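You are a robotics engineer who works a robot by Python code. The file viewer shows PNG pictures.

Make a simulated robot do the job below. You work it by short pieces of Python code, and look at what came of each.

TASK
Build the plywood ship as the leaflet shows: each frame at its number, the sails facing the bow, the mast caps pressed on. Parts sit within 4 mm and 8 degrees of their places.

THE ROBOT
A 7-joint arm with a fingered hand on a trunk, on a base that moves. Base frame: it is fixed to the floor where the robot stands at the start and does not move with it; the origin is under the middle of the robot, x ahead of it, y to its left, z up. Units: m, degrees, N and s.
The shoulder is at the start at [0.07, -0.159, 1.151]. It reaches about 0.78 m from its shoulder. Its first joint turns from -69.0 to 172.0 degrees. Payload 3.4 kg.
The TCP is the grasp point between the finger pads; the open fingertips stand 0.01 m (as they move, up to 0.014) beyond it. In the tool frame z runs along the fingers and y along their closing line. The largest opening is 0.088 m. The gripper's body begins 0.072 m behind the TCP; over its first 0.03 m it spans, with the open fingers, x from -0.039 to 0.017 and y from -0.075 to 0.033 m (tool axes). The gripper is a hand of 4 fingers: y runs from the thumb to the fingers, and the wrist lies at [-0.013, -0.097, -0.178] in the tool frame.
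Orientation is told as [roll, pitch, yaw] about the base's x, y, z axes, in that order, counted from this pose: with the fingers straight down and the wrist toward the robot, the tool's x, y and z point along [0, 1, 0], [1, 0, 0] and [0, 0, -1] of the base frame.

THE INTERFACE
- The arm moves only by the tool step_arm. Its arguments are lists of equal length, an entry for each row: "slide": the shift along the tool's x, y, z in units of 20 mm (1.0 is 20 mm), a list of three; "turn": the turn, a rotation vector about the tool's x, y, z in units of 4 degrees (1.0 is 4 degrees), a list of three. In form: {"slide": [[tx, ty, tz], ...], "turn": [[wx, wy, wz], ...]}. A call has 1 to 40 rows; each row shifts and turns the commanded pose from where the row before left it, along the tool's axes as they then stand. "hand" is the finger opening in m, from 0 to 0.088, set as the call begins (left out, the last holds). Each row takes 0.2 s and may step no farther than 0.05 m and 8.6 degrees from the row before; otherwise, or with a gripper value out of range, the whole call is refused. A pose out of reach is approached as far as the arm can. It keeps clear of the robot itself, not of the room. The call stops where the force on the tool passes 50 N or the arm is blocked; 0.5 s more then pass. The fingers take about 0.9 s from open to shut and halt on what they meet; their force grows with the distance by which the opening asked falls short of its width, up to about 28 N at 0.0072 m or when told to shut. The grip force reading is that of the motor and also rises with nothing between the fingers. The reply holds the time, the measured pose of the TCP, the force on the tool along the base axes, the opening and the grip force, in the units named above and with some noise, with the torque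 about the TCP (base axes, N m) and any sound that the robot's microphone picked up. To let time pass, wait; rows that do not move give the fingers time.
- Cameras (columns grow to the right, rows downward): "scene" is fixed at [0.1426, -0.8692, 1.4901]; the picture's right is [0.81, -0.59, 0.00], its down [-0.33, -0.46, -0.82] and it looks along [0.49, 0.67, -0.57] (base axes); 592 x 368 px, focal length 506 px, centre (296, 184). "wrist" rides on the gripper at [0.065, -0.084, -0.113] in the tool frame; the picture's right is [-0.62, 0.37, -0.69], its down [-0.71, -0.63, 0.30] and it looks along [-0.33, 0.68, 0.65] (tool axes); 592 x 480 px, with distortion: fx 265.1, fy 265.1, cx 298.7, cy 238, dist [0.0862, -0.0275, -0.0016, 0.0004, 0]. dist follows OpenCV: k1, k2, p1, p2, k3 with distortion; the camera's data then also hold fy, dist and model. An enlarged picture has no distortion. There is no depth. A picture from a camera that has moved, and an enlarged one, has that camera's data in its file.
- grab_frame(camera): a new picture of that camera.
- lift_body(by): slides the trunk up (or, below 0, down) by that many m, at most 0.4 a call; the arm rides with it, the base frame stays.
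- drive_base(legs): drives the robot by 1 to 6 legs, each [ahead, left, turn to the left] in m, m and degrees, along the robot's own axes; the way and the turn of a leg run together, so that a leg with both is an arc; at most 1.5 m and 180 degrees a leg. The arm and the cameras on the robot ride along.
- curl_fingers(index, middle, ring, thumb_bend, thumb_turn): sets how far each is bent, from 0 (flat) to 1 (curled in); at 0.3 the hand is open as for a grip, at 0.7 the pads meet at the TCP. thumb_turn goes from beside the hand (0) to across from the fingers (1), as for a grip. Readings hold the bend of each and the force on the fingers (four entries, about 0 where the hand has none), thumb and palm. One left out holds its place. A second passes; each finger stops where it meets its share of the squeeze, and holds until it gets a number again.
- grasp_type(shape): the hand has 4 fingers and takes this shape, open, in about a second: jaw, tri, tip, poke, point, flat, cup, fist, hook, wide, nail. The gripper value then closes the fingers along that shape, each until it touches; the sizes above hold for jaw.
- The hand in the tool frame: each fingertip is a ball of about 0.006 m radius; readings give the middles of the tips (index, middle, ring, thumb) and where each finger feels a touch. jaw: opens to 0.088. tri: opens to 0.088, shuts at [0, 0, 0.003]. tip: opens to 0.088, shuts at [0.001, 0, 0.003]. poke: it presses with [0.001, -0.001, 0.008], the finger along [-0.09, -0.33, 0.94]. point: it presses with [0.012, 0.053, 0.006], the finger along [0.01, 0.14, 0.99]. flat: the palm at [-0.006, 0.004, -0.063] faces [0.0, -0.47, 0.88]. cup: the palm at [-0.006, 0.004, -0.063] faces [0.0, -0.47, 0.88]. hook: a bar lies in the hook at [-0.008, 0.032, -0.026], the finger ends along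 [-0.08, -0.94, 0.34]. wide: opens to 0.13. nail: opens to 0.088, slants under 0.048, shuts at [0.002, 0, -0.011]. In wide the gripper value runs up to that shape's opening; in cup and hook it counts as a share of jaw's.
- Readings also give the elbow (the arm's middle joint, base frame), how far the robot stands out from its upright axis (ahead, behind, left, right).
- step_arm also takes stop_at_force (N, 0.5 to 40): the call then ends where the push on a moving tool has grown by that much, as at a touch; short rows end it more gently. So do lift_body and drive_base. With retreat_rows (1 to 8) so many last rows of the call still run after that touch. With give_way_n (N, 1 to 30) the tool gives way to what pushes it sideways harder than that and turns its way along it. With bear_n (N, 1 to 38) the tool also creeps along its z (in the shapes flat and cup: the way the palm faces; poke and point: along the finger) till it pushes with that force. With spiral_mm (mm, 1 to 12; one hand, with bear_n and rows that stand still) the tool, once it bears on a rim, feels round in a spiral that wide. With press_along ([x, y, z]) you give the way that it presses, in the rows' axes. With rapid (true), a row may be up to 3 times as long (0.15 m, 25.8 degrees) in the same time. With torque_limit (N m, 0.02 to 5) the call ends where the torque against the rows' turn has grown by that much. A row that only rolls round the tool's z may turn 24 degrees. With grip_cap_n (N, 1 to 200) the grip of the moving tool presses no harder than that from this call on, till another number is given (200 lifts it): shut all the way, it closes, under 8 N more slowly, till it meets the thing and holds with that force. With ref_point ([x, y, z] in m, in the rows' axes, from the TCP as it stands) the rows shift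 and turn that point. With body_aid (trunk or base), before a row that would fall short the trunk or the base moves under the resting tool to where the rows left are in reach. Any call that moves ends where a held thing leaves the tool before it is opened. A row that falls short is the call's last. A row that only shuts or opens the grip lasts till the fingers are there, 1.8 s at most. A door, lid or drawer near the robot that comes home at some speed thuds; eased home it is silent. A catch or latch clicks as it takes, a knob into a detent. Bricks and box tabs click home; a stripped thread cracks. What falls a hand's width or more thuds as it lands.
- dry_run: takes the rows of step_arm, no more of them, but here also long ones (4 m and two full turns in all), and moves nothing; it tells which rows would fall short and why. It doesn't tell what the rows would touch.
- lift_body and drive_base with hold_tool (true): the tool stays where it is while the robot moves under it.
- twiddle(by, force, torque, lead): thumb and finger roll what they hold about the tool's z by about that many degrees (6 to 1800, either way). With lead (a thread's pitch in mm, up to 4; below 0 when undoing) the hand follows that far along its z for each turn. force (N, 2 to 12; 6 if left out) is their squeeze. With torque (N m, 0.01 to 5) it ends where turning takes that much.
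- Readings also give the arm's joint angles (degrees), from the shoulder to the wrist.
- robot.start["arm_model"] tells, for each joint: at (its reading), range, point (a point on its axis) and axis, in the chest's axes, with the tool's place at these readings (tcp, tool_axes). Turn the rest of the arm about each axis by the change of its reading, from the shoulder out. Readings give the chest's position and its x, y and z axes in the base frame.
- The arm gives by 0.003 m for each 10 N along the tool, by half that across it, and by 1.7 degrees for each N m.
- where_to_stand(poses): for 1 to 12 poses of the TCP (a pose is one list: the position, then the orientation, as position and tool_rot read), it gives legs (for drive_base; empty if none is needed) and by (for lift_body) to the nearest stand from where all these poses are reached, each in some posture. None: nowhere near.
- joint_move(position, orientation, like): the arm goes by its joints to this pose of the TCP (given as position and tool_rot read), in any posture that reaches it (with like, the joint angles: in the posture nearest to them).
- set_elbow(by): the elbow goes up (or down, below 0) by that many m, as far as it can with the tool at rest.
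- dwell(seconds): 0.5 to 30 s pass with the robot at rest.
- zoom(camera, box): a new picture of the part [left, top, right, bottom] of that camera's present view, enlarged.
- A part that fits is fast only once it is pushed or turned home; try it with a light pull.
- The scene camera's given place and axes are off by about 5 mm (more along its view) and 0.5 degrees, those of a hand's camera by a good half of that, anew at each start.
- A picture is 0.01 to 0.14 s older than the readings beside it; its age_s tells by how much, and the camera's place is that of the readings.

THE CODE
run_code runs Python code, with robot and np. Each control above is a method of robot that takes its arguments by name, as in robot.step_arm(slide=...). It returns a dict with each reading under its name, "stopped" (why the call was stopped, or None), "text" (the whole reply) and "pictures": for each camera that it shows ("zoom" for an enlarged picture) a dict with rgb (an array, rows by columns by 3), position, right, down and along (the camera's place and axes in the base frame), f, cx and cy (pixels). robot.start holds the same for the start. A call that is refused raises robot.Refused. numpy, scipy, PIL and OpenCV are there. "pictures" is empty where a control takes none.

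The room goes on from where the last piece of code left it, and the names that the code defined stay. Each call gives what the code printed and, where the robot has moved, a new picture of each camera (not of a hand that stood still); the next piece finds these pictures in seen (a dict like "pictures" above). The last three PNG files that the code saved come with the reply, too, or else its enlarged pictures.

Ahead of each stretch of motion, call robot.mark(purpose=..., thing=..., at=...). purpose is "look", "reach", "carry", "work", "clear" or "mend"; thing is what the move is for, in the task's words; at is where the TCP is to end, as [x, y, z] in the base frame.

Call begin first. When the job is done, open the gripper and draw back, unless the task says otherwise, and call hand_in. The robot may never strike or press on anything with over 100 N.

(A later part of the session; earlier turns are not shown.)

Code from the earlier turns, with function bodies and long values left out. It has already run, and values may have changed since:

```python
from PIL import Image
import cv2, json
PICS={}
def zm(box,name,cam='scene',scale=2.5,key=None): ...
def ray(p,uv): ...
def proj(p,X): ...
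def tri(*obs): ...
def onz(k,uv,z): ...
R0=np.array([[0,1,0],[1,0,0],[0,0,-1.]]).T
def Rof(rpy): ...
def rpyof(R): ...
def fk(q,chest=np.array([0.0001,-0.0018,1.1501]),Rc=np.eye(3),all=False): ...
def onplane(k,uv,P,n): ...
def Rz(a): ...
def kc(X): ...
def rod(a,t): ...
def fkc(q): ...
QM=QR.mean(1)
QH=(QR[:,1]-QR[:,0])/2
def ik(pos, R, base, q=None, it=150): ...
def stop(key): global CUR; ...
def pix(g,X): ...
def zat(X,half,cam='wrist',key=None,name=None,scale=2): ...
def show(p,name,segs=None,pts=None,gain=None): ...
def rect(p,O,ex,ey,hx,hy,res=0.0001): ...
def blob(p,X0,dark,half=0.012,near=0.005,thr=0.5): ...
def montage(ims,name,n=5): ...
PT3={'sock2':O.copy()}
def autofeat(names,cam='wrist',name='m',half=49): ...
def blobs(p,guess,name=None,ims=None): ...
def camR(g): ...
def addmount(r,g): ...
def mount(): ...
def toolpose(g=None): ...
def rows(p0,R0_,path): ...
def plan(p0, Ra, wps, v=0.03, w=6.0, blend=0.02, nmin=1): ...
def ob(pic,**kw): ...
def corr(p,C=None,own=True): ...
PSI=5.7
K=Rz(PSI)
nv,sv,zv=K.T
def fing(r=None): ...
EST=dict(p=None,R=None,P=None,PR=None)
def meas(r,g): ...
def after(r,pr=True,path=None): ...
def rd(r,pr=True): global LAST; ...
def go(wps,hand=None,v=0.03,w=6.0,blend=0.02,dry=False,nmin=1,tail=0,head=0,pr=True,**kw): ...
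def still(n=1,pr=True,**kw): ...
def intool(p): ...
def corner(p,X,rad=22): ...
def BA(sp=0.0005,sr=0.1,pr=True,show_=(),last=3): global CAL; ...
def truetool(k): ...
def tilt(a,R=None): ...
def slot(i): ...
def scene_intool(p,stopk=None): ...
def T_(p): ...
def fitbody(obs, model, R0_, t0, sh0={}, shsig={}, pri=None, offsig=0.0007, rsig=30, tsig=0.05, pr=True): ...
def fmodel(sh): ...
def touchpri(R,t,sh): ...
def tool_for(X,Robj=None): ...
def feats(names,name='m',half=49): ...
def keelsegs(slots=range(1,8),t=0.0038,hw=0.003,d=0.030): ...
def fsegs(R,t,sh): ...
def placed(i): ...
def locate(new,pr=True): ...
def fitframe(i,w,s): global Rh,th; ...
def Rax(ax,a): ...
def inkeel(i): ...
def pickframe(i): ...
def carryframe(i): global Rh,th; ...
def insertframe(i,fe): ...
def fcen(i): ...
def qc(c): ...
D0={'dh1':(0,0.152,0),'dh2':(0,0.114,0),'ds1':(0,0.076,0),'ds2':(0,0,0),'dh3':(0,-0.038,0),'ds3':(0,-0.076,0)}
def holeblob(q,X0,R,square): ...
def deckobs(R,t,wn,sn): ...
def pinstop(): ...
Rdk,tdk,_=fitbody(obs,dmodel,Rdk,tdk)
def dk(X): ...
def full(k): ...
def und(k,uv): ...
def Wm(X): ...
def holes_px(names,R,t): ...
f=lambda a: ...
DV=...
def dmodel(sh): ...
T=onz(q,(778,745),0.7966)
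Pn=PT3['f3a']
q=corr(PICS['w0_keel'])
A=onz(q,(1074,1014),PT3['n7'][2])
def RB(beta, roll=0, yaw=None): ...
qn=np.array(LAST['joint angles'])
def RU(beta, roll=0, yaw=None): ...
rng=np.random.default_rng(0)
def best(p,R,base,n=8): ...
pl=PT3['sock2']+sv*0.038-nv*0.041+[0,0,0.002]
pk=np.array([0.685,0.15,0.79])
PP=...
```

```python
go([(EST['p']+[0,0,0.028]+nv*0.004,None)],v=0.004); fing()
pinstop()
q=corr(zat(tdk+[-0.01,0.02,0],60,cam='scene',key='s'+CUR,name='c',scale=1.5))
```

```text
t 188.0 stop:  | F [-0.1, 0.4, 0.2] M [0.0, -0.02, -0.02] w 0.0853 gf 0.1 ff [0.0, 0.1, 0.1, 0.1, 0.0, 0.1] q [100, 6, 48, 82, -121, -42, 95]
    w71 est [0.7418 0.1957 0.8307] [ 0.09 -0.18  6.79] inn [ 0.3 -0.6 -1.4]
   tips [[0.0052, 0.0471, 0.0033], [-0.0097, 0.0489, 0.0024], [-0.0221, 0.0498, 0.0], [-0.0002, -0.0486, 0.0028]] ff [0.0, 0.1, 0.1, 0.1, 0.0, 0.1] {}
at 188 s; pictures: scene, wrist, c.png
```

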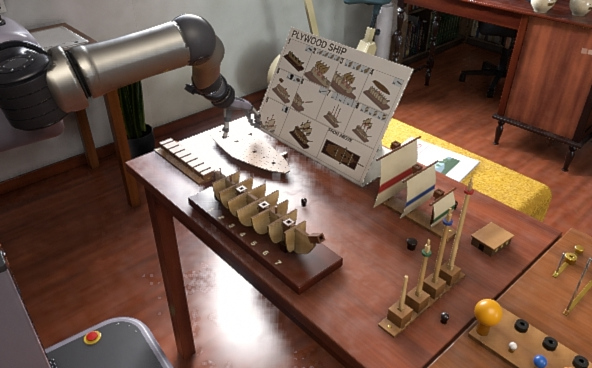

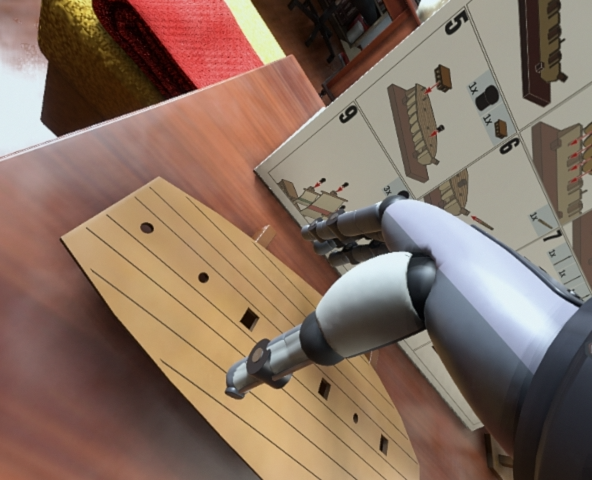

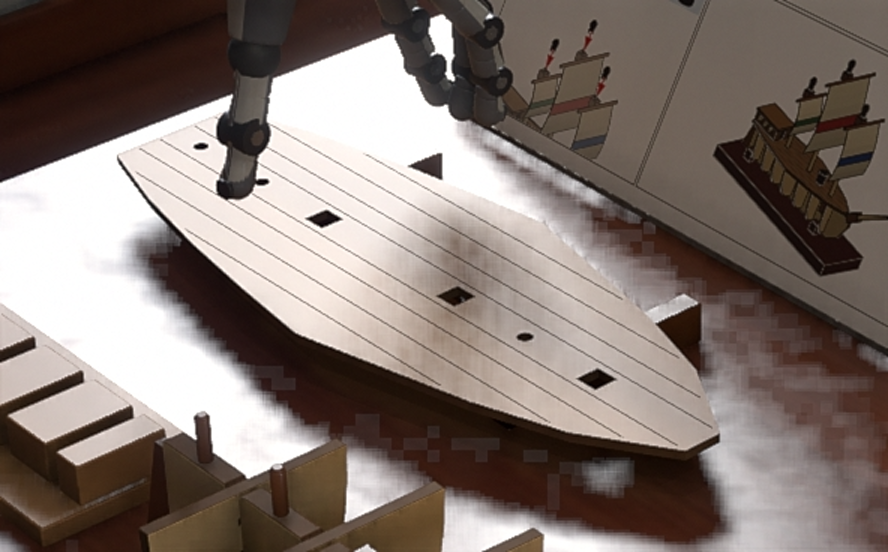

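```python
a=onz(q,(201,146),0.8003);b=onz(q,(597,378),0.8003);d=a-b;yaw=np.degrees(np.arctan2(-d[0],d[1]))
Rdk=Rz(yaw);tdk=b+Rdk@[0,0.076,0]
obs=deckobs(Rdk,tdk,['dh1','dh2','ds1','ds2','dh3','ds3'],list(D0))
Rdk,tdk,_=fitbody(obs,dmodel,Rdk,tdk,pri=lambda R,t,sh:[R[2,0]/0.001]); YD=rpyof(Rdk@R0)[2]; Rdk=Rz(YD); print(YD,tdk)
ZT=0.7805
def hw(s): return np.interp(s,[-0.1313,-0.096,0.0185,0.1315,0.1678],[0.008,0.029,0.057,0.0382,0.0268])
BE=48
YU=YD-5   # half the edge's taper
RP=RU(BE,0,YU)
ball=np.array([-0.002,0.0145,0.004])
def tcp_for_ball(n,z,R,s=0.038): 
    X=tdk+Rdk@[n,s,0]; X[2]=z; return X-R@ball
pre=tcp_for_ball(-hw(0.038)-0.014,ZT+0.03,RP); print(pre)
W=[(np.array([0.715,0.18,0.86]),Rof([0,0,60])),(np.array([0.695,0.165,0.86]),Rz(YU)@Rax([0,1,0],-15)@Rz(120)@R0),(pre+[0,0,0.02],RP),(pre,RP)]
go(W+[(tcp_for_ball(-hw(0.038)-0.012,ZT+0.008,RP),RP),(tcp_for_ball(-hw(0.038)+0.009,ZT+0.008,RP),RP),(tcp_for_ball(-hw(0.038)+0.02,ZT+0.06,RU(42,0,YU)),RU(42,0,YU))],w=8,dry=True)
```

```text
fit t [737.87 116.12 801.38] sd [0.09 0.08 0.14] drot [ 0.03  0.   -0.01] sd [0.09 0.06 0.05] off [-0.4 -0.2 -0.5] {} rms 0.15 max 0.5
6.901067740346037 [0.7379 0.1161 0.8014]
[0.6742 0.144  0.8232]
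29 every row is in reach
at 188 s; pictures: scene, wrist, m.png
```

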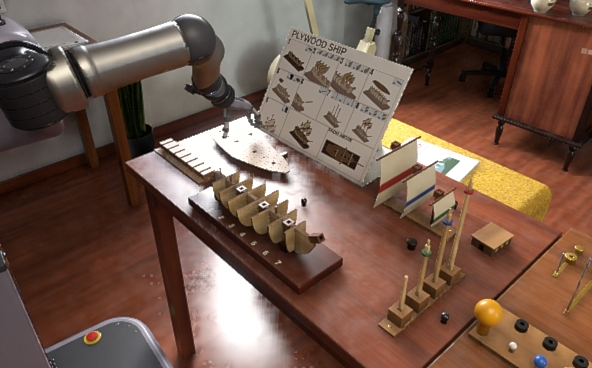

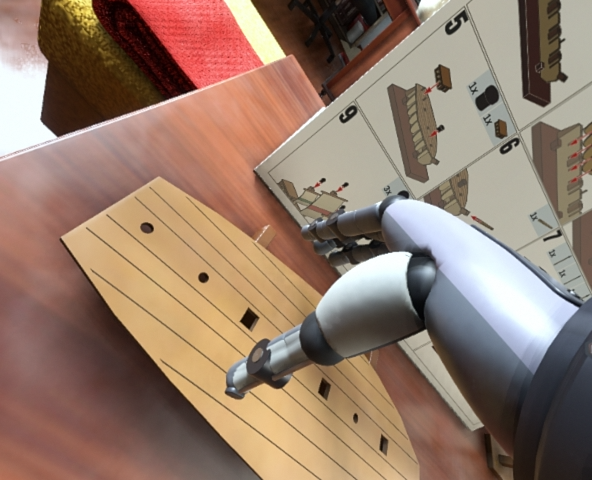

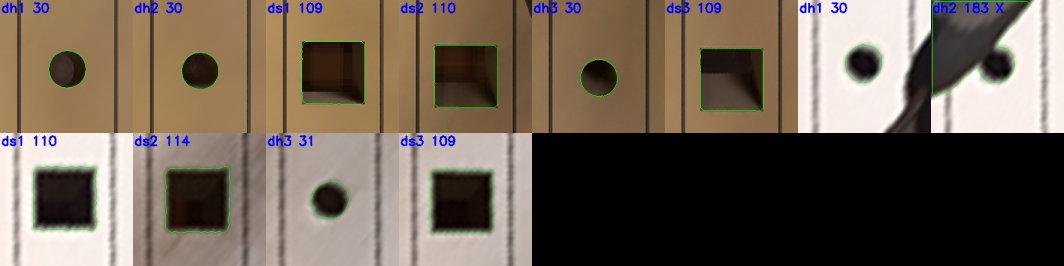

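```python
robot.mark(purpose='mend',thing='deck',at=pre.tolist())
go(W,hand=0.02,w=8,v=0.02,blend=0.008); fing()
r=after(robot.curl_fingers(index=0.62,middle=0.62,ring=1.0,thumb_bend=0.52,thumb_turn=1.0),path=[(EST['p'],EST['R'])]); fing()
zat(EST['p']+[-0.01,0,-0.005],35,cam='scene',key='s'+CUR,name='c',scale=2); zat(EST['p']+[0,0,-0.01],90,key=CUR+'_a',name='a',scale=1.5)
```

```text
t 193.7 stop:  | F [-0.5, 0.4, -0.3] M [0.02, 0.02, 0.01] w 0.0199 gf 0.1 ff [0.0, 0.0, 0.0, 0.1, 0.0, 0.0] q [94, 17, 60, 91, -92, -60, -107]
    w72 est [0.6745 0.1439 0.8231] [  -0.15   41.98 -178.26] inn [ 0.9 -0.1 -0.1]
   tips [[0.0051, 0.0155, 0.0029], [-0.0094, 0.0158, 0.0037], [-0.0232, 0.0157, -0.0004], [-0.0002, -0.0169, 0.0038]] ff [0.0, 0.0, 0.0, 0.1, 0.0, 0.0] {}
t 195.1 stop:  | F [-0.3, -0.5, -0.1] M [-0.02, 0.0, -0.02] w 0.0265 gf 0.1 ff [0.1, 0.0, 0.0, 0.0, 0.0, 0.0] q [94, 17, 60, 91, -91, -60, -107]
   extra {'mean force': [-0.04, -0.07, -0.01]}
    w73 est [0.6747 0.144  0.8231] [  -0.21   41.95 -178.35] inn [ 0.4  0.1 -0.2]
   tips [[0.0041, 0.0157, 0.0024], [-0.0097, 0.015, 0.0029], [-0.0218, -0.0039, -0.0089], [-0.0002, -0.0259, 0.0027]] ff [0.1, 0.0, 0.0, 0.0, 0.0, 0.0] {}
at 195 s; pictures: scene, wrist, c.png, a.png
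```

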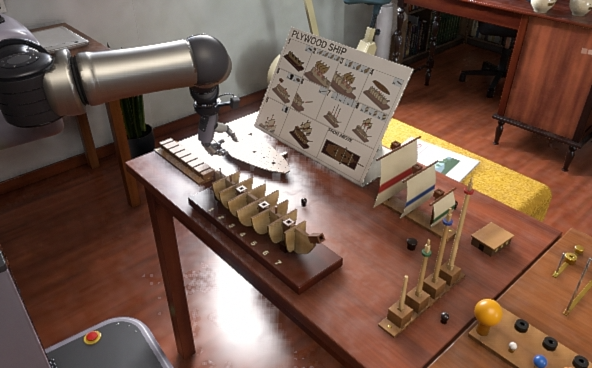

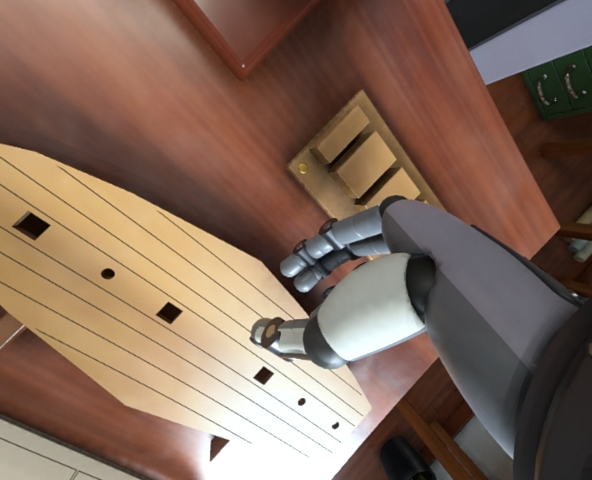

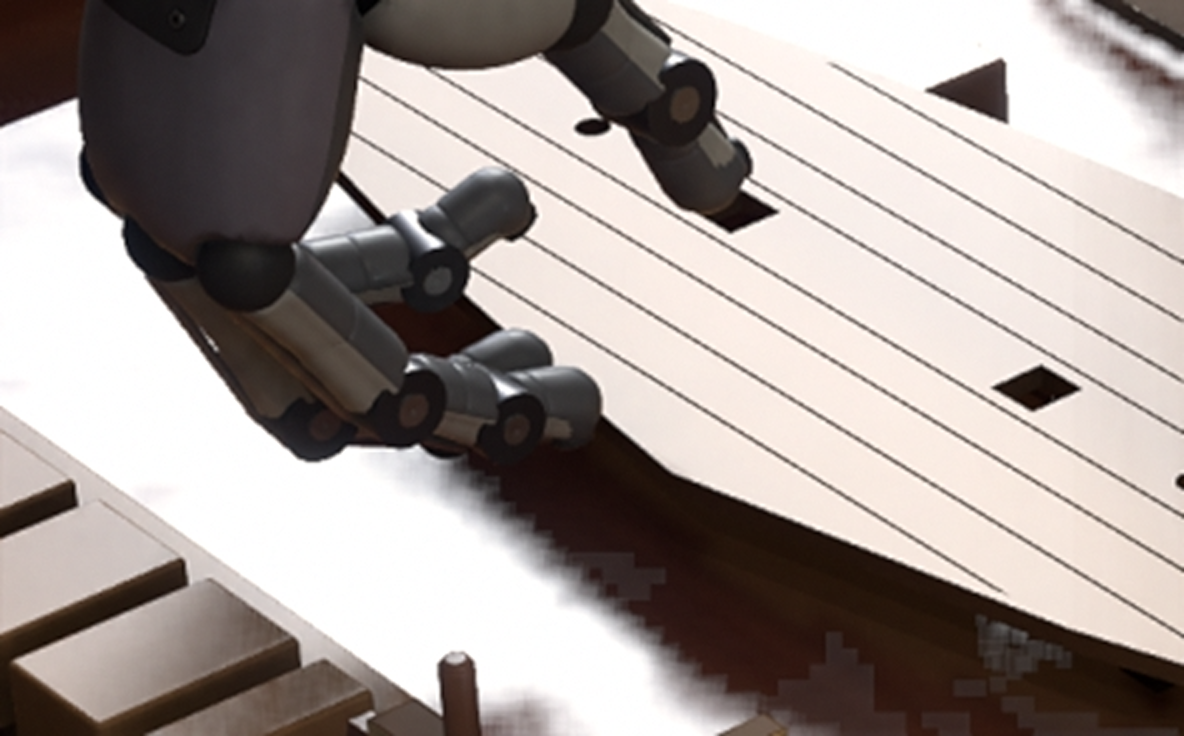

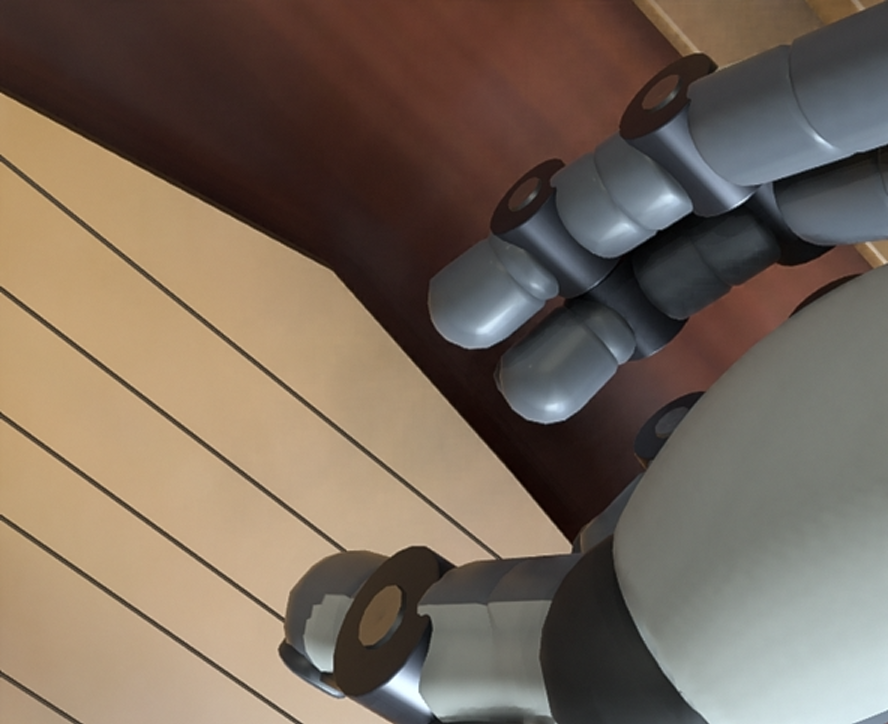

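```python
pinstop()
qs=scene_intool(PICS['s'+CUR]); qw=intool(PICS[CUR+'_a']); ex=np.array([1.,0,0])
print('iDIP',tri((qs,(516,428)),(qw,(523,193))),'iPIP',tri((qs,(414,408)),(qw,(659,93))),'tIP',tri((qs,(685,103)),(qw,(381,615))),'rDIP',tri((qs,(438,281)),(qw,(668,425))))
for n,uv,x in [('mPIP',(322,428),-0.001),('mDIP bottom',(445,457),-0.003),('iDIP bottom',(505,464),0.0115)]:
    print(n,[(onplane(qs,uv,[xx,0,0],ex)*1000).round(1) for xx in (x-0.0015,x,x+0.0015)])
print([proj(qs,t).round(0) for t in LAST['fingertips']])
```

```text
iDIP (array([ 0.0136,  0.0204, -0.0098]), [np.float64(0.16), np.float64(0.16)]) iPIP (array([ 0.0155,  0.0264, -0.0299]), [np.float64(0.04), np.float64(0.04)]) tIP (array([ 0.0094, -0.0343, -0.0171]), [np.float64(0.45), np.float64(0.45)]) rDIP (array([-0.0163,  0.0097, -0.0135]), [np.float64(0.02), np.float64(0.02)])
mPIP [array([ -2.5,  37.5, -26.7]), array([ -1. ,  37.4, -28. ]), array([  0.5,  37.3, -29.3])]
mDIP bottom [array([-4.5, 31. , -1.8]), array([-3. , 30.9, -3.1]), array([-1.5, 30.8, -4.5])]
iDIP bottom [array([10., 26., -4.]), array([11.5, 26. , -5.3]), array([13. , 25.9, -6.6])]
[array([550., 411.]), array([508., 372.]), array([490., 208.]), array([696., 181.])]
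at 195 s; pictures: none, as the robot has not moved
```

```python
r=after(robot.curl_fingers(ring=0.57),path=[(EST['p'],EST['R'])]); fing()
RP=RU(50,0,YU); ball=np.array([-0.002,0.0153,0.003])
a=tcp_for_ball(-hw(0.038)-0.013,ZT+0.013,RP); b=tcp_for_ball(-hw(0.038)-0.013,ZT+0.004,RP)
go([(a,RP)],v=0.008,pr=False); go([(b,RP)],v=0.002,stop_at_force=2); fing()
print('ball z',Wm(ball)[2]); pinstop()
zat(Wm(ball),35,cam='scene',key='s'+CUR,name='c',scale=2); zat(Wm(ball),90,key=CUR+'_a',name='a',scale=1.5)
```

```text
t 196.6 stop:  | F [-0.4, 0.2, -0.2] M [-0.02, 0.02, 0.01] w 0.0266 gf 0.0 ff [0.0, 0.0, 0.0, 0.0, 0.0, 0.1] q [94, 17, 60, 91, -92, -60, -107]
   extra {'mean force': [-0.03, 0.07, -0.01]}
    w74 est [0.6747 0.144  0.823 ] [  -0.24   41.94 -178.39] inn [ 0.3  0.1 -0.1]
   tips [[0.0041, 0.0157, 0.0024], [-0.0097, 0.015, 0.0029], [-0.0223, 0.017, -0.0004], [-0.0003, -0.0264, 0.0028]] ff [0.0, 0.0, 0.0, 0.0, 0.0, 0.1] {}
t 199.7 stop: stopped in row 7: the force on the tool changed by as much as was asked; the commanded pos | F [0.8, -0.1, 2.3] M [0.0, 0.05, -0.05] w 0.0266 gf 0.7 ff [0.0, 2.0, 0.0, 0.1, 0.0, 0.0] q [91, 15, 59, 86, -90, -58, -110]
   extra {'touch': [None, [-0.0102, 0.0307, -0.0001], None, None]}
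    w76 est [0.6764 0.1441 0.7998] [   0.04   40.   -178.09] inn [-1.8 -0.1 -0. ]
   tips [[0.0041, 0.0157, 0.0024], [-0.0101, 0.0151, 0.0036], [-0.0236, 0.0219, 0.0002], [-0.0003, -0.0264, 0.0028]] ff [0.0, 2.0, 0.0, 0.1, 0.0, 0.0] {'touch': [None, [-0.0102, 0.0307, -0.0001], None, None]}
ball z 0.7876830022920428
at 200 s; pictures: scene, wrist, c.png, a.png
```

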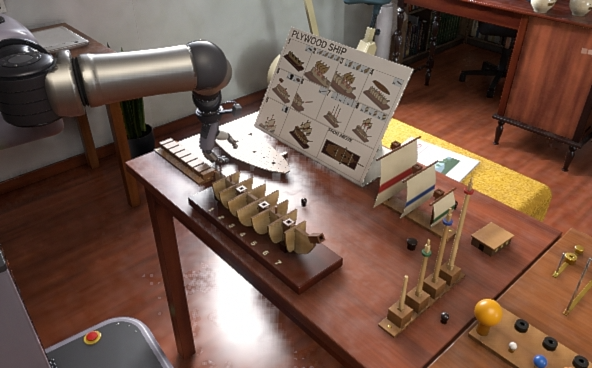

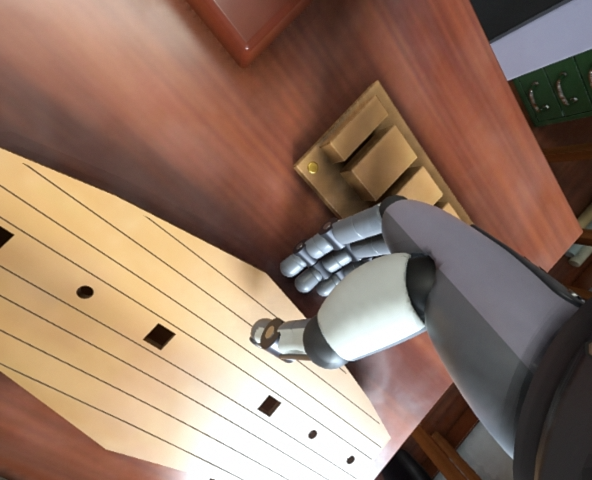

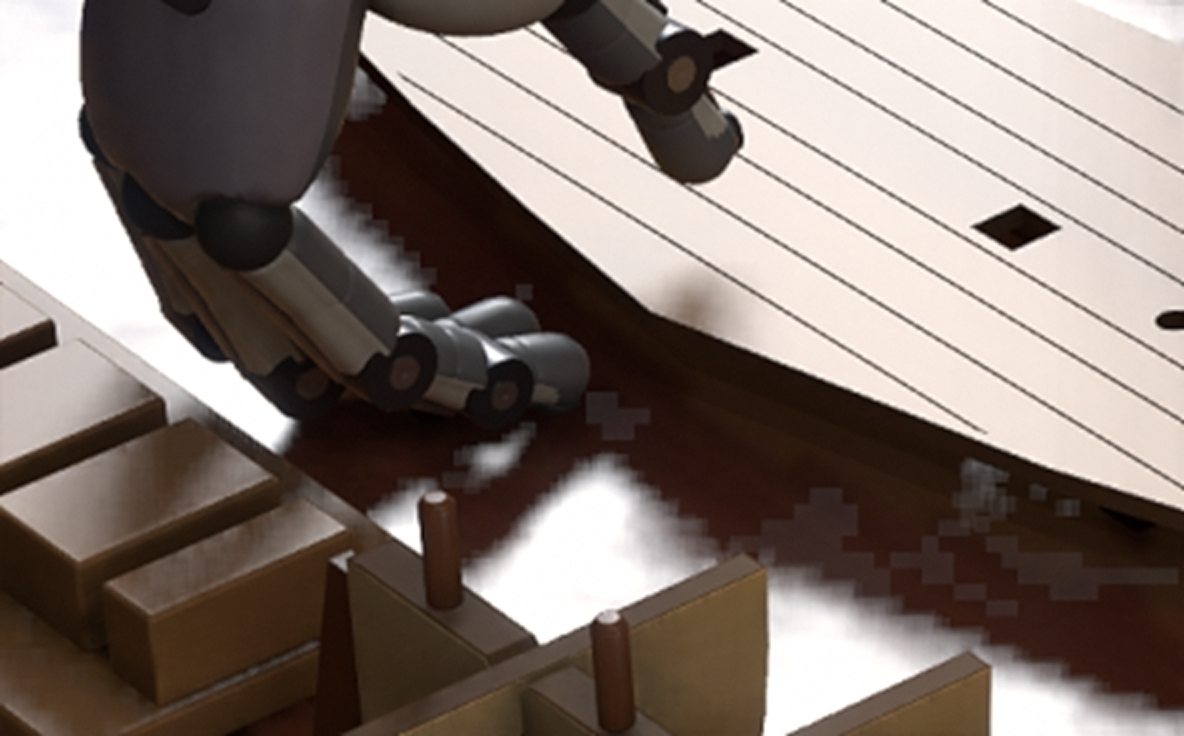

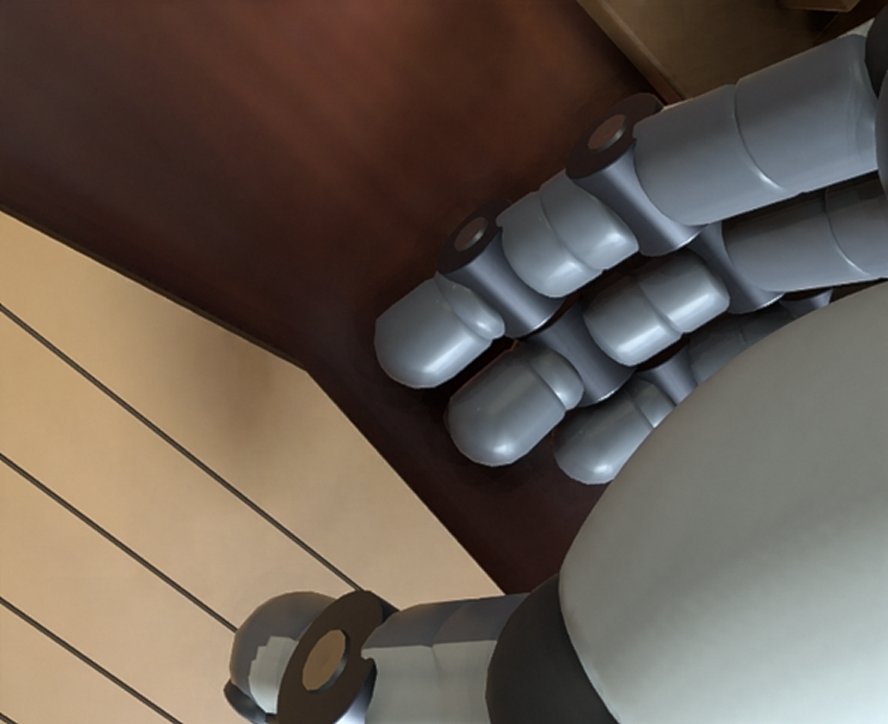

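```python
def deckrel(R,t,wn,sn,extra=[],level=False):
    obs=deckobs(R,t,wn,sn)+extra
    return fitbody(obs,dmodel,R,t,pri=(lambda R,t,sh:[R[2,0]/0.001]) if level else None)[:2]
Rd2,td2=deckrel(Rdk,tdk,['dh1','dh2','ds1','ds2','dh3'],['ds1','ds2','dh3','ds3'],[(corr(PICS[CUR+'_a']),0,dict(vn=(305,371)))],True)
for n,t in zip('imrt',LAST['fingertips']):
    X=Rd2.T@(Wm(np.array(t))-td2); print(n,(X*1000).round(1),'inside',round((X[0]+hw(X[1]))*1000,1))
```

```text
fit t [737.87 115.54 799.81] sd [0.11 0.08 0.21] drot [-0.01  0.01 -0.05] sd [0.09 0.06 0.06] off [-0.2  0.5  0.6] {} rms 0.52 max 1.4
i [-68.4  32.5 -11.9] inside -13.7
m [-65.9  46.5 -12.5] inside -13.6
r [-72.1  60.6 -14.2] inside -22.1
t [-35.6  34.   14.8] inside 18.8
at 200 s; pictures: m.png
```

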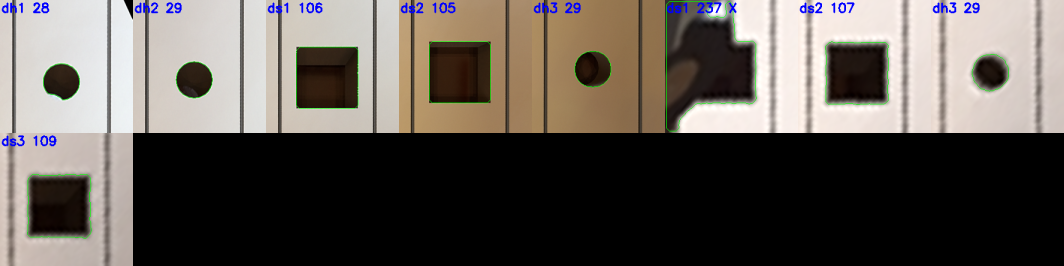

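```python
Rdk,tdk=Rd2,td2
fw=Rz(YU)[:,0]; kn=np.array([-0.0095,0.027,-0.0076]); R1=Rax(fw,4)@EST['R']; K0=Wm(kn)
P1=K0+[0,0,0.0009]+fw*0.005-R1@kn; P2=P1+Rdk[:,0]*0.016-Rdk[:,1]*0.001
go([(P1,R1),(P2,R1)],v=0.003,w=2,blend=0.001,stop_at_force=4); fing(); pinstop()
Rd2,td2=deckrel(Rdk,tdk,['dh1','dh2','ds1','ds2','dh3'],['ds2','dh3','ds3'],[],True)
for n,t in zip('imrt',LAST['fingertips']):
    X=Rd2.T@(Wm(np.array(t))-td2); print(n,(X*1000).round(1),'inside',round((X[0]+hw(X[1]))*1000,1))
zat(Wm(ball),35,cam='scene',key='s'+CUR,name='c',scale=1.5); zat(Wm(ball),90,key=CUR+'_a',name='a',scale=1.5)
```

```text
t 202.1 stop:  | F [0.0, 0.3, -0.1] M [-0.01, 0.05, 0.02] w 0.0267 gf 0.8 ff [0.3, 0.4, 0.0, 0.0, 0.1, 0.1] q [90, 16, 61, 81, -86, -56, -117]
   extra {'touch': [None, [-0.0088, 0.0312, 0.0002], None, None]}
    w77 est [0.6977 0.1441 0.8   ] [ -5.16  39.86 178.57] inn [ 1.1 -1.   0. ]
   tips [[0.0041, 0.0157, 0.0024], [-0.0095, 0.0149, 0.0029], [-0.0236, 0.0219, 0.0002], [-0.0003, -0.0264, 0.0028]] ff [0.3, 0.4, 0.0, 0.0, 0.1, 0.1] {'touch': [None, [-0.0088, 0.0312, 0.0002], None, None]}
fit t [737.14 115.64 800.82] sd [0.13 0.1  0.33] drot [ 0.01 -0.01  0.13] sd [0.13 0.06 0.07] off [ 0.8 -0.3  0.2] {} rms 0.12 max 0.3
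i [-46.4  30.8 -13. ] inside 8.5
m [-44.3  44.2 -11.9] inside 8.4
r [-50.1  59.  -13.3] inside 0.2
t [-13.8  30.4  14. ] inside 41.2
at 202 s; pictures: scene, wrist, m.png, c.png, a.png
```

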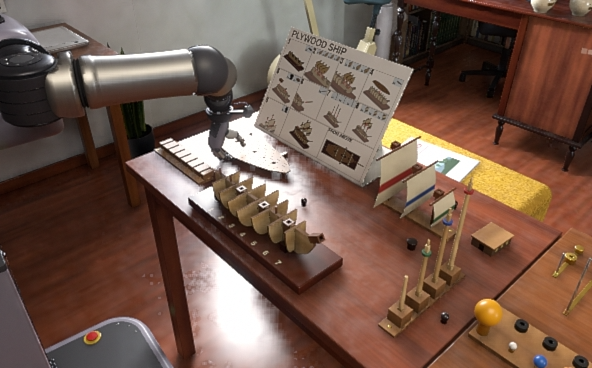

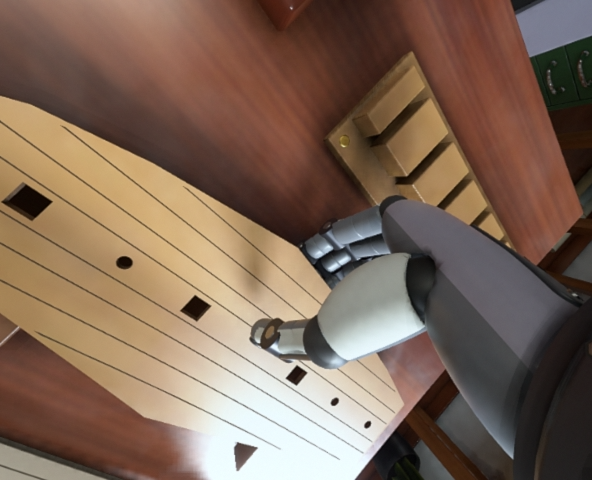

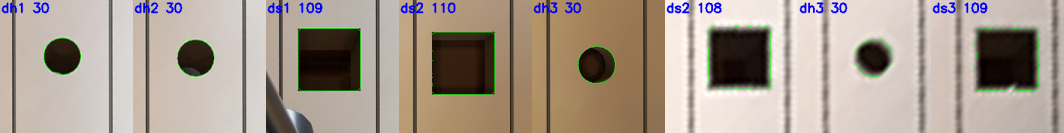

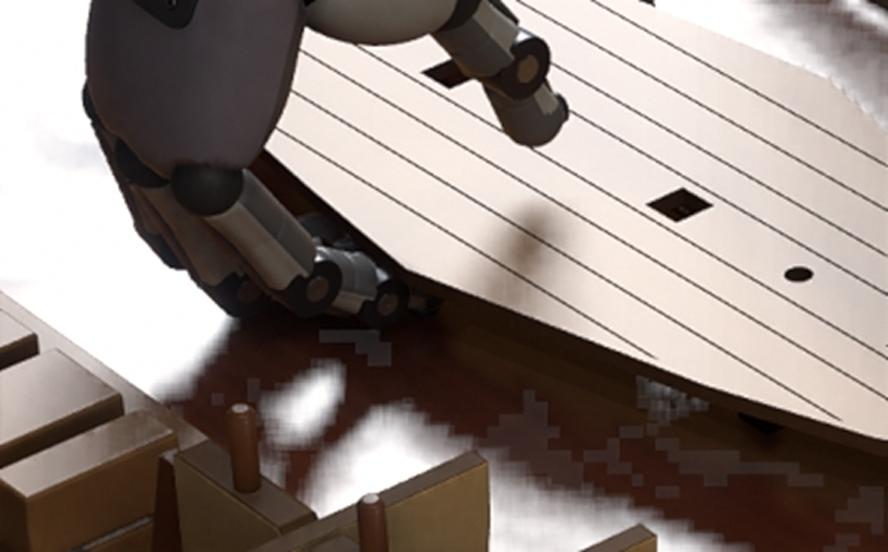

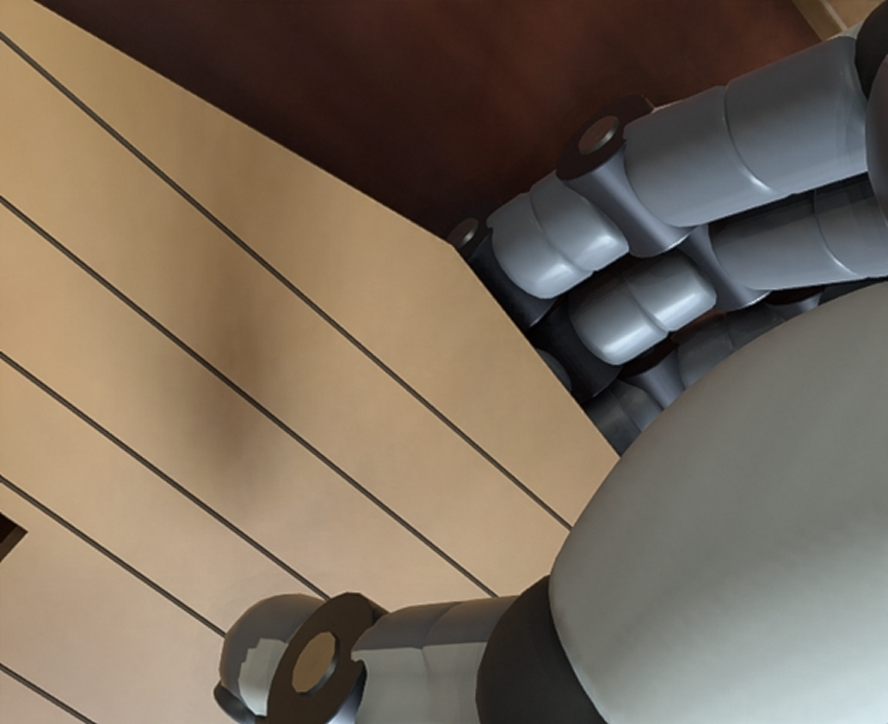

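```python
import inspect
for c in ['scene','wrist']:
    r=robot.grab_frame(camera=c); Image.fromarray(cv2.resize(r['pictures'][c]['rgb'],None,fx=2,fy=2,interpolation=cv2.INTER_CUBIC)).save(c+'_now.png')
p=zat(EST['p'],60,'scene',None,'z1',2)
print(Rd2,td2)
print(D0); print(DV)
```

```text
[[ 0.9926 -0.1215  0.    ]
 [ 0.1215  0.9926 -0.    ]
 [-0.      0.      1.    ]] [0.7371 0.1156 0.8008]
{'dh1': (0, 0.152, 0), 'dh2': (0, 0.114, 0), 'ds1': (0, 0.076, 0), 'ds2': (0, 0, 0), 'dh3': (0, -0.038, 0), 'ds3': (0, -0.076, 0)}
{'vn': (-0.057, 0.0185, 0), 'vf': (0.057, 0.0185, 0), 'sn': (-0.0268, 0.1678, 0), 'sf': (0.0268, 0.1678, 0), 'bn': (-0.008, -0.1313, 0), 'bf': (0.008, -0.1313, 0)}
at 202 s; pictures: scene_now.png, wrist_now.png, z1.png
```

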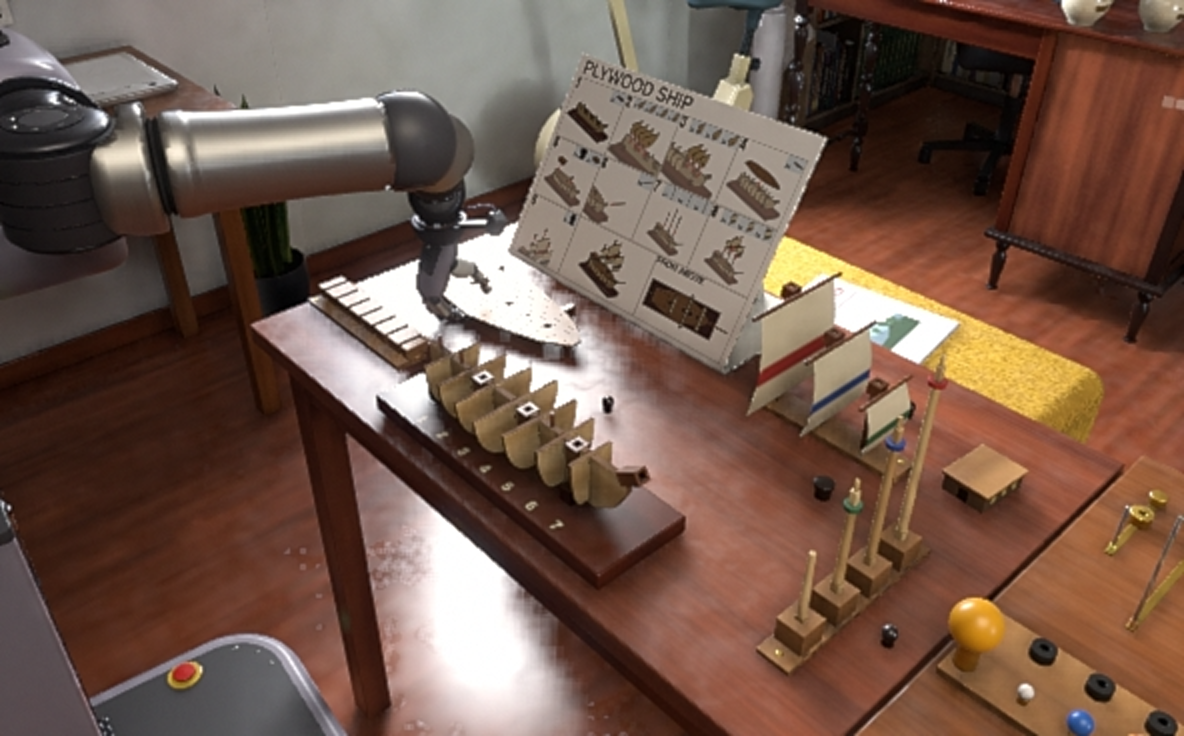

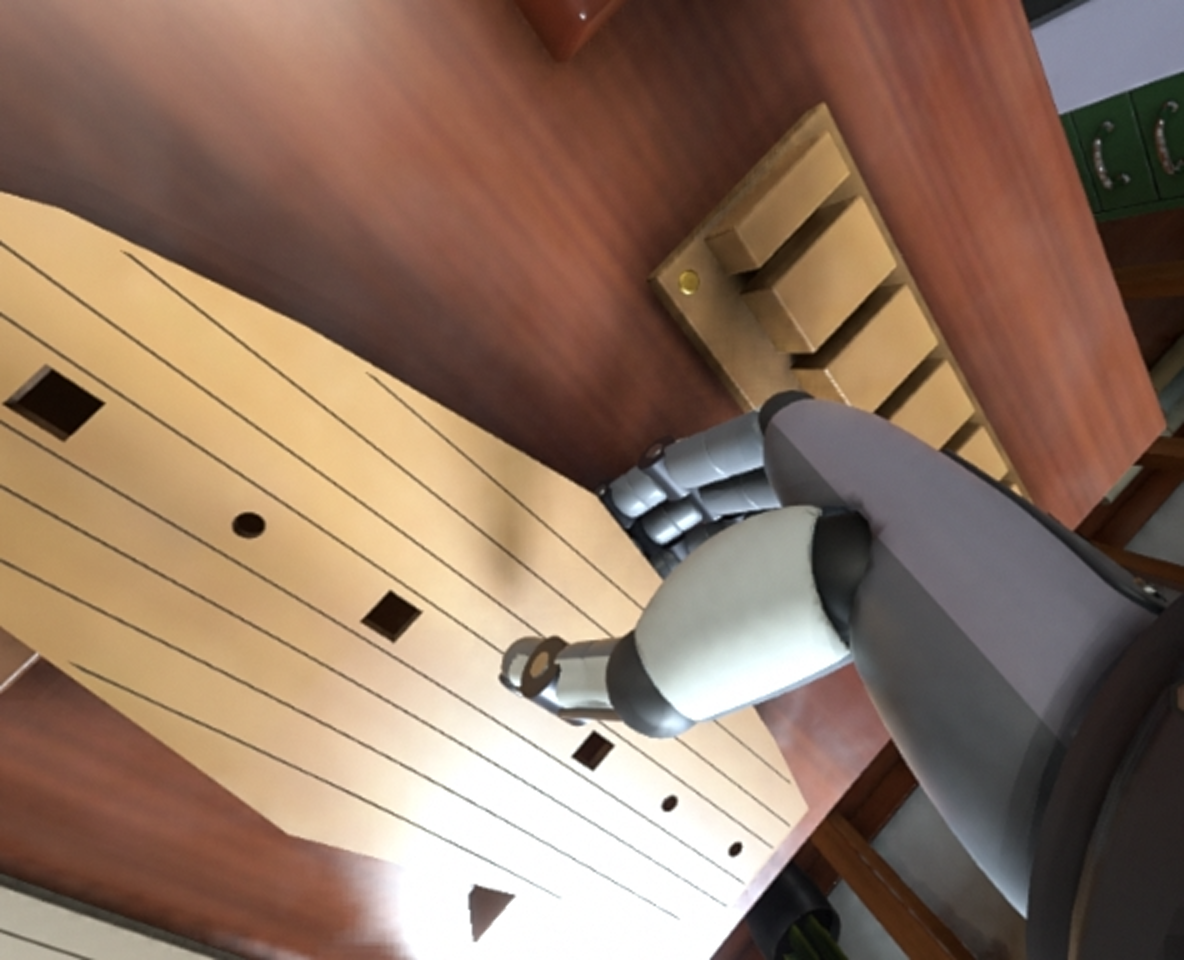

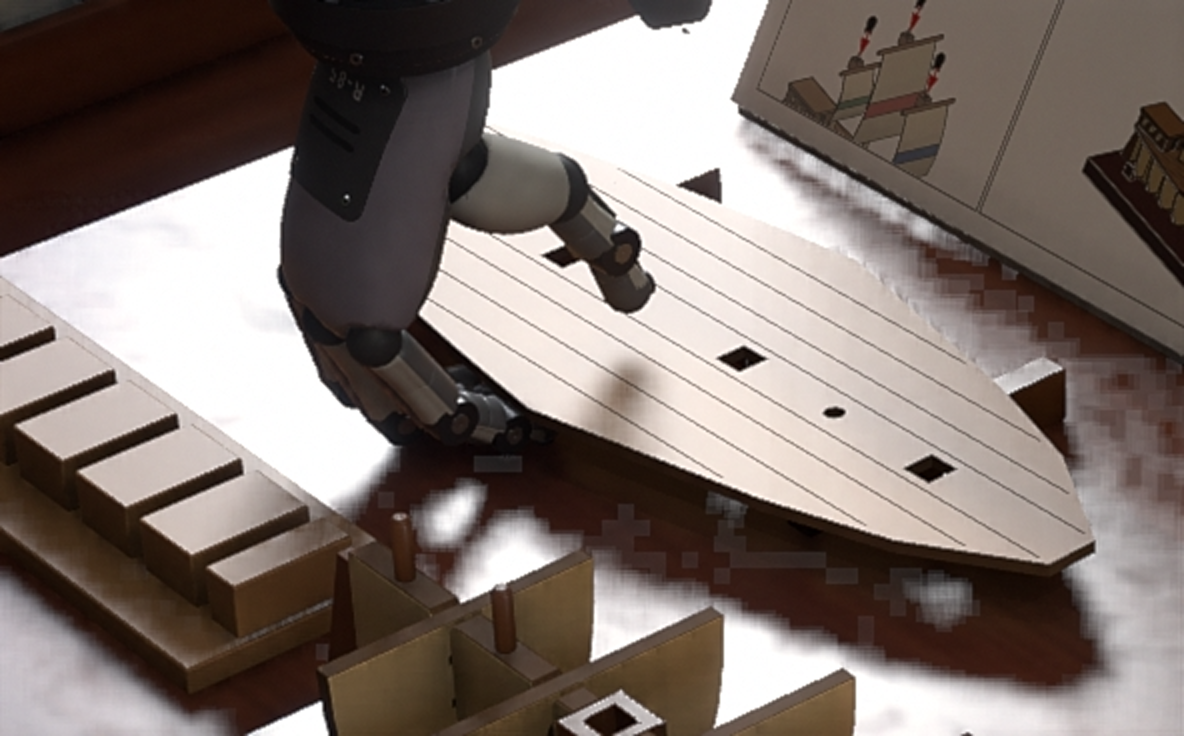

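```python
tipT=np.array([-0.003,0.0153,0.0026])
tip0=Wm(tipT); print(tip0, Rd2.T@(tip0-td2), hw(0.095),hw(-0.055))
Ha=Rd2@np.array([hw(0.095),0.095,-0.004])+td2; Hb=Rd2@np.array([hw(-0.055),-0.055,-0.004])+td2
ax=(Ha-Hb)/np.linalg.norm(Ha-Hb)
tip1=tip0.copy(); tip1[2]=0.7965-0.006
wps=[]
for a in (0,9,18,27):
    Rr=Rax(ax,a); X=Ha+Rr@(tip1-Ha); R=RU(50-8*a/27,4-2*a/27,YU)
    wps.append((X-R@tipT,R)); print(a,X,X-R@tipT)
Rdt=Rax(ax,27)@Rd2; tdt=Ha+Rax(ax,27)@(td2-Ha); print(Rdt,tdt)
R=wps[-1][1];p=wps[-1][0]
print('thumb in deck',Rdt.T@(R@np.array([0,-0.0264,0.0028])+p-tdt))
go(wps,v=0.006,w=2,blend=0.003,dry=True)
```

```text
[0.6875 0.1476 0.7884] [-0.0454  0.0378 -0.0124] 0.044272566371681414 0.03902620087336245
0 [0.6875 0.1476 0.7905] [0.6977 0.1441 0.8021]
9 [0.6876 0.1476 0.8043] [0.6972 0.1442 0.8164]
18 [0.6898 0.1478 0.8179] [0.6989 0.1445 0.8304]
27 [0.6942 0.1482 0.8309] [0.7026 0.145  0.8439]
[[ 0.8841 -0.1177  0.4523]
 [ 0.1121  0.9929  0.0394]
 [-0.4537  0.0159  0.891 ]] [0.7434 0.1162 0.819 ]
thumb in deck [-0.0347  0.0318  0.0297]
10 every row is in reach
at 202 s; pictures: scene, wrist
```

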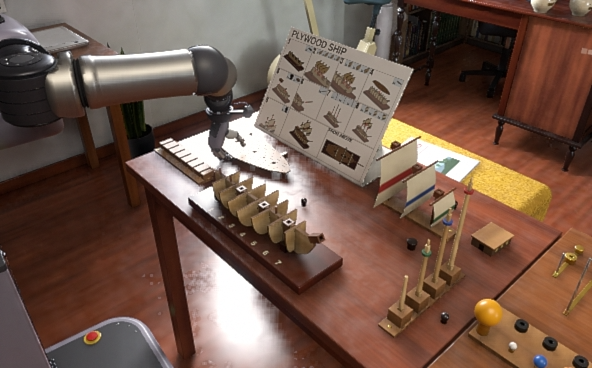

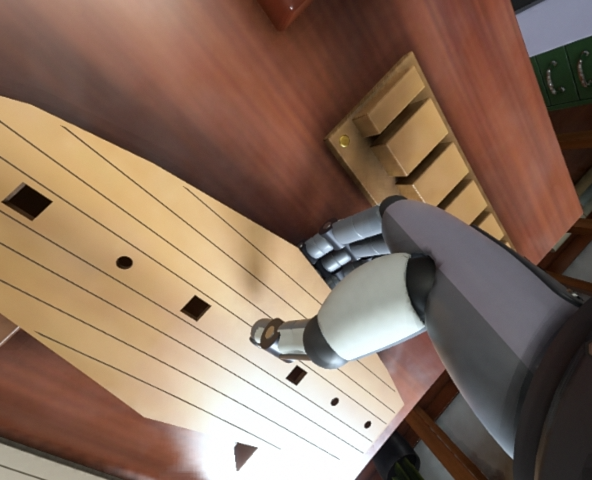

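```python
wps=[]
for a in (0,9,18,27):
    Rr=Rax(ax,a); X=Ha+Rr@(tip1+Rd2[:,0]*0.003*a/27-Ha); R=RU(50-8*a/27,4-2*a/27,YU)
    wps.append((X-R@tipT,R))
robot.mark(purpose='reach',thing='deck',at=wps[-1][0].round(4).tolist())
go(wps,v=0.007,w=2,blend=0.003); fing()
p=zat(EST['p'],60,'scene',None,'z1',2)
Rq,tq=deckrel(Rdt,tdt,['ds2','dh3','ds3','ds1'],['ds2','dh3','ds3'])
print(Rq)
for t in LAST['fingertips']: print(Rq.T@(Wm(np.array(t))-tq))
```

```text
t 204.2 stop:  | F [-1.0, 0.4, -0.8] M [-0.04, -0.03, -0.01] w 0.0267 gf 0.6 ff [0.0, 0.4, 0.0, 0.0, 0.2, 0.0] q [96, 18, 60, 90, -95, -56, -107]
    w78 est [0.7052 0.1455 0.8423] [ -3.03  47.94 179.79] inn [-0.1  0.3 -0.8]
   tips [[0.0041, 0.0157, 0.0024], [-0.0099, 0.0142, 0.0023], [-0.0236, 0.0219, 0.0002], [-0.0003, -0.0264, 0.0028]] ff [0.0, 0.4, 0.0, 0.0, 0.2, 0.0] {}
fit t [744.92 115.88 818.58] sd [0.34 0.14 0.76] drot [-0.34 -0.03 -0.66] sd [ 3.46 29.81  0.55] off [0. 0. 0.] {} rms 0.03 max 0.1
[[ 0.8855 -0.1062  0.4523]
 [ 0.0991  0.9943  0.0395]
 [-0.4539  0.0099  0.891 ]]
[-0.0449  0.0307 -0.0117]
[-0.0439  0.0446 -0.0094]
[-0.0472  0.0588 -0.0156]
[-0.0335  0.0323  0.0291]
at 204 s; pictures: scene, wrist, z1.png, m.png
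```

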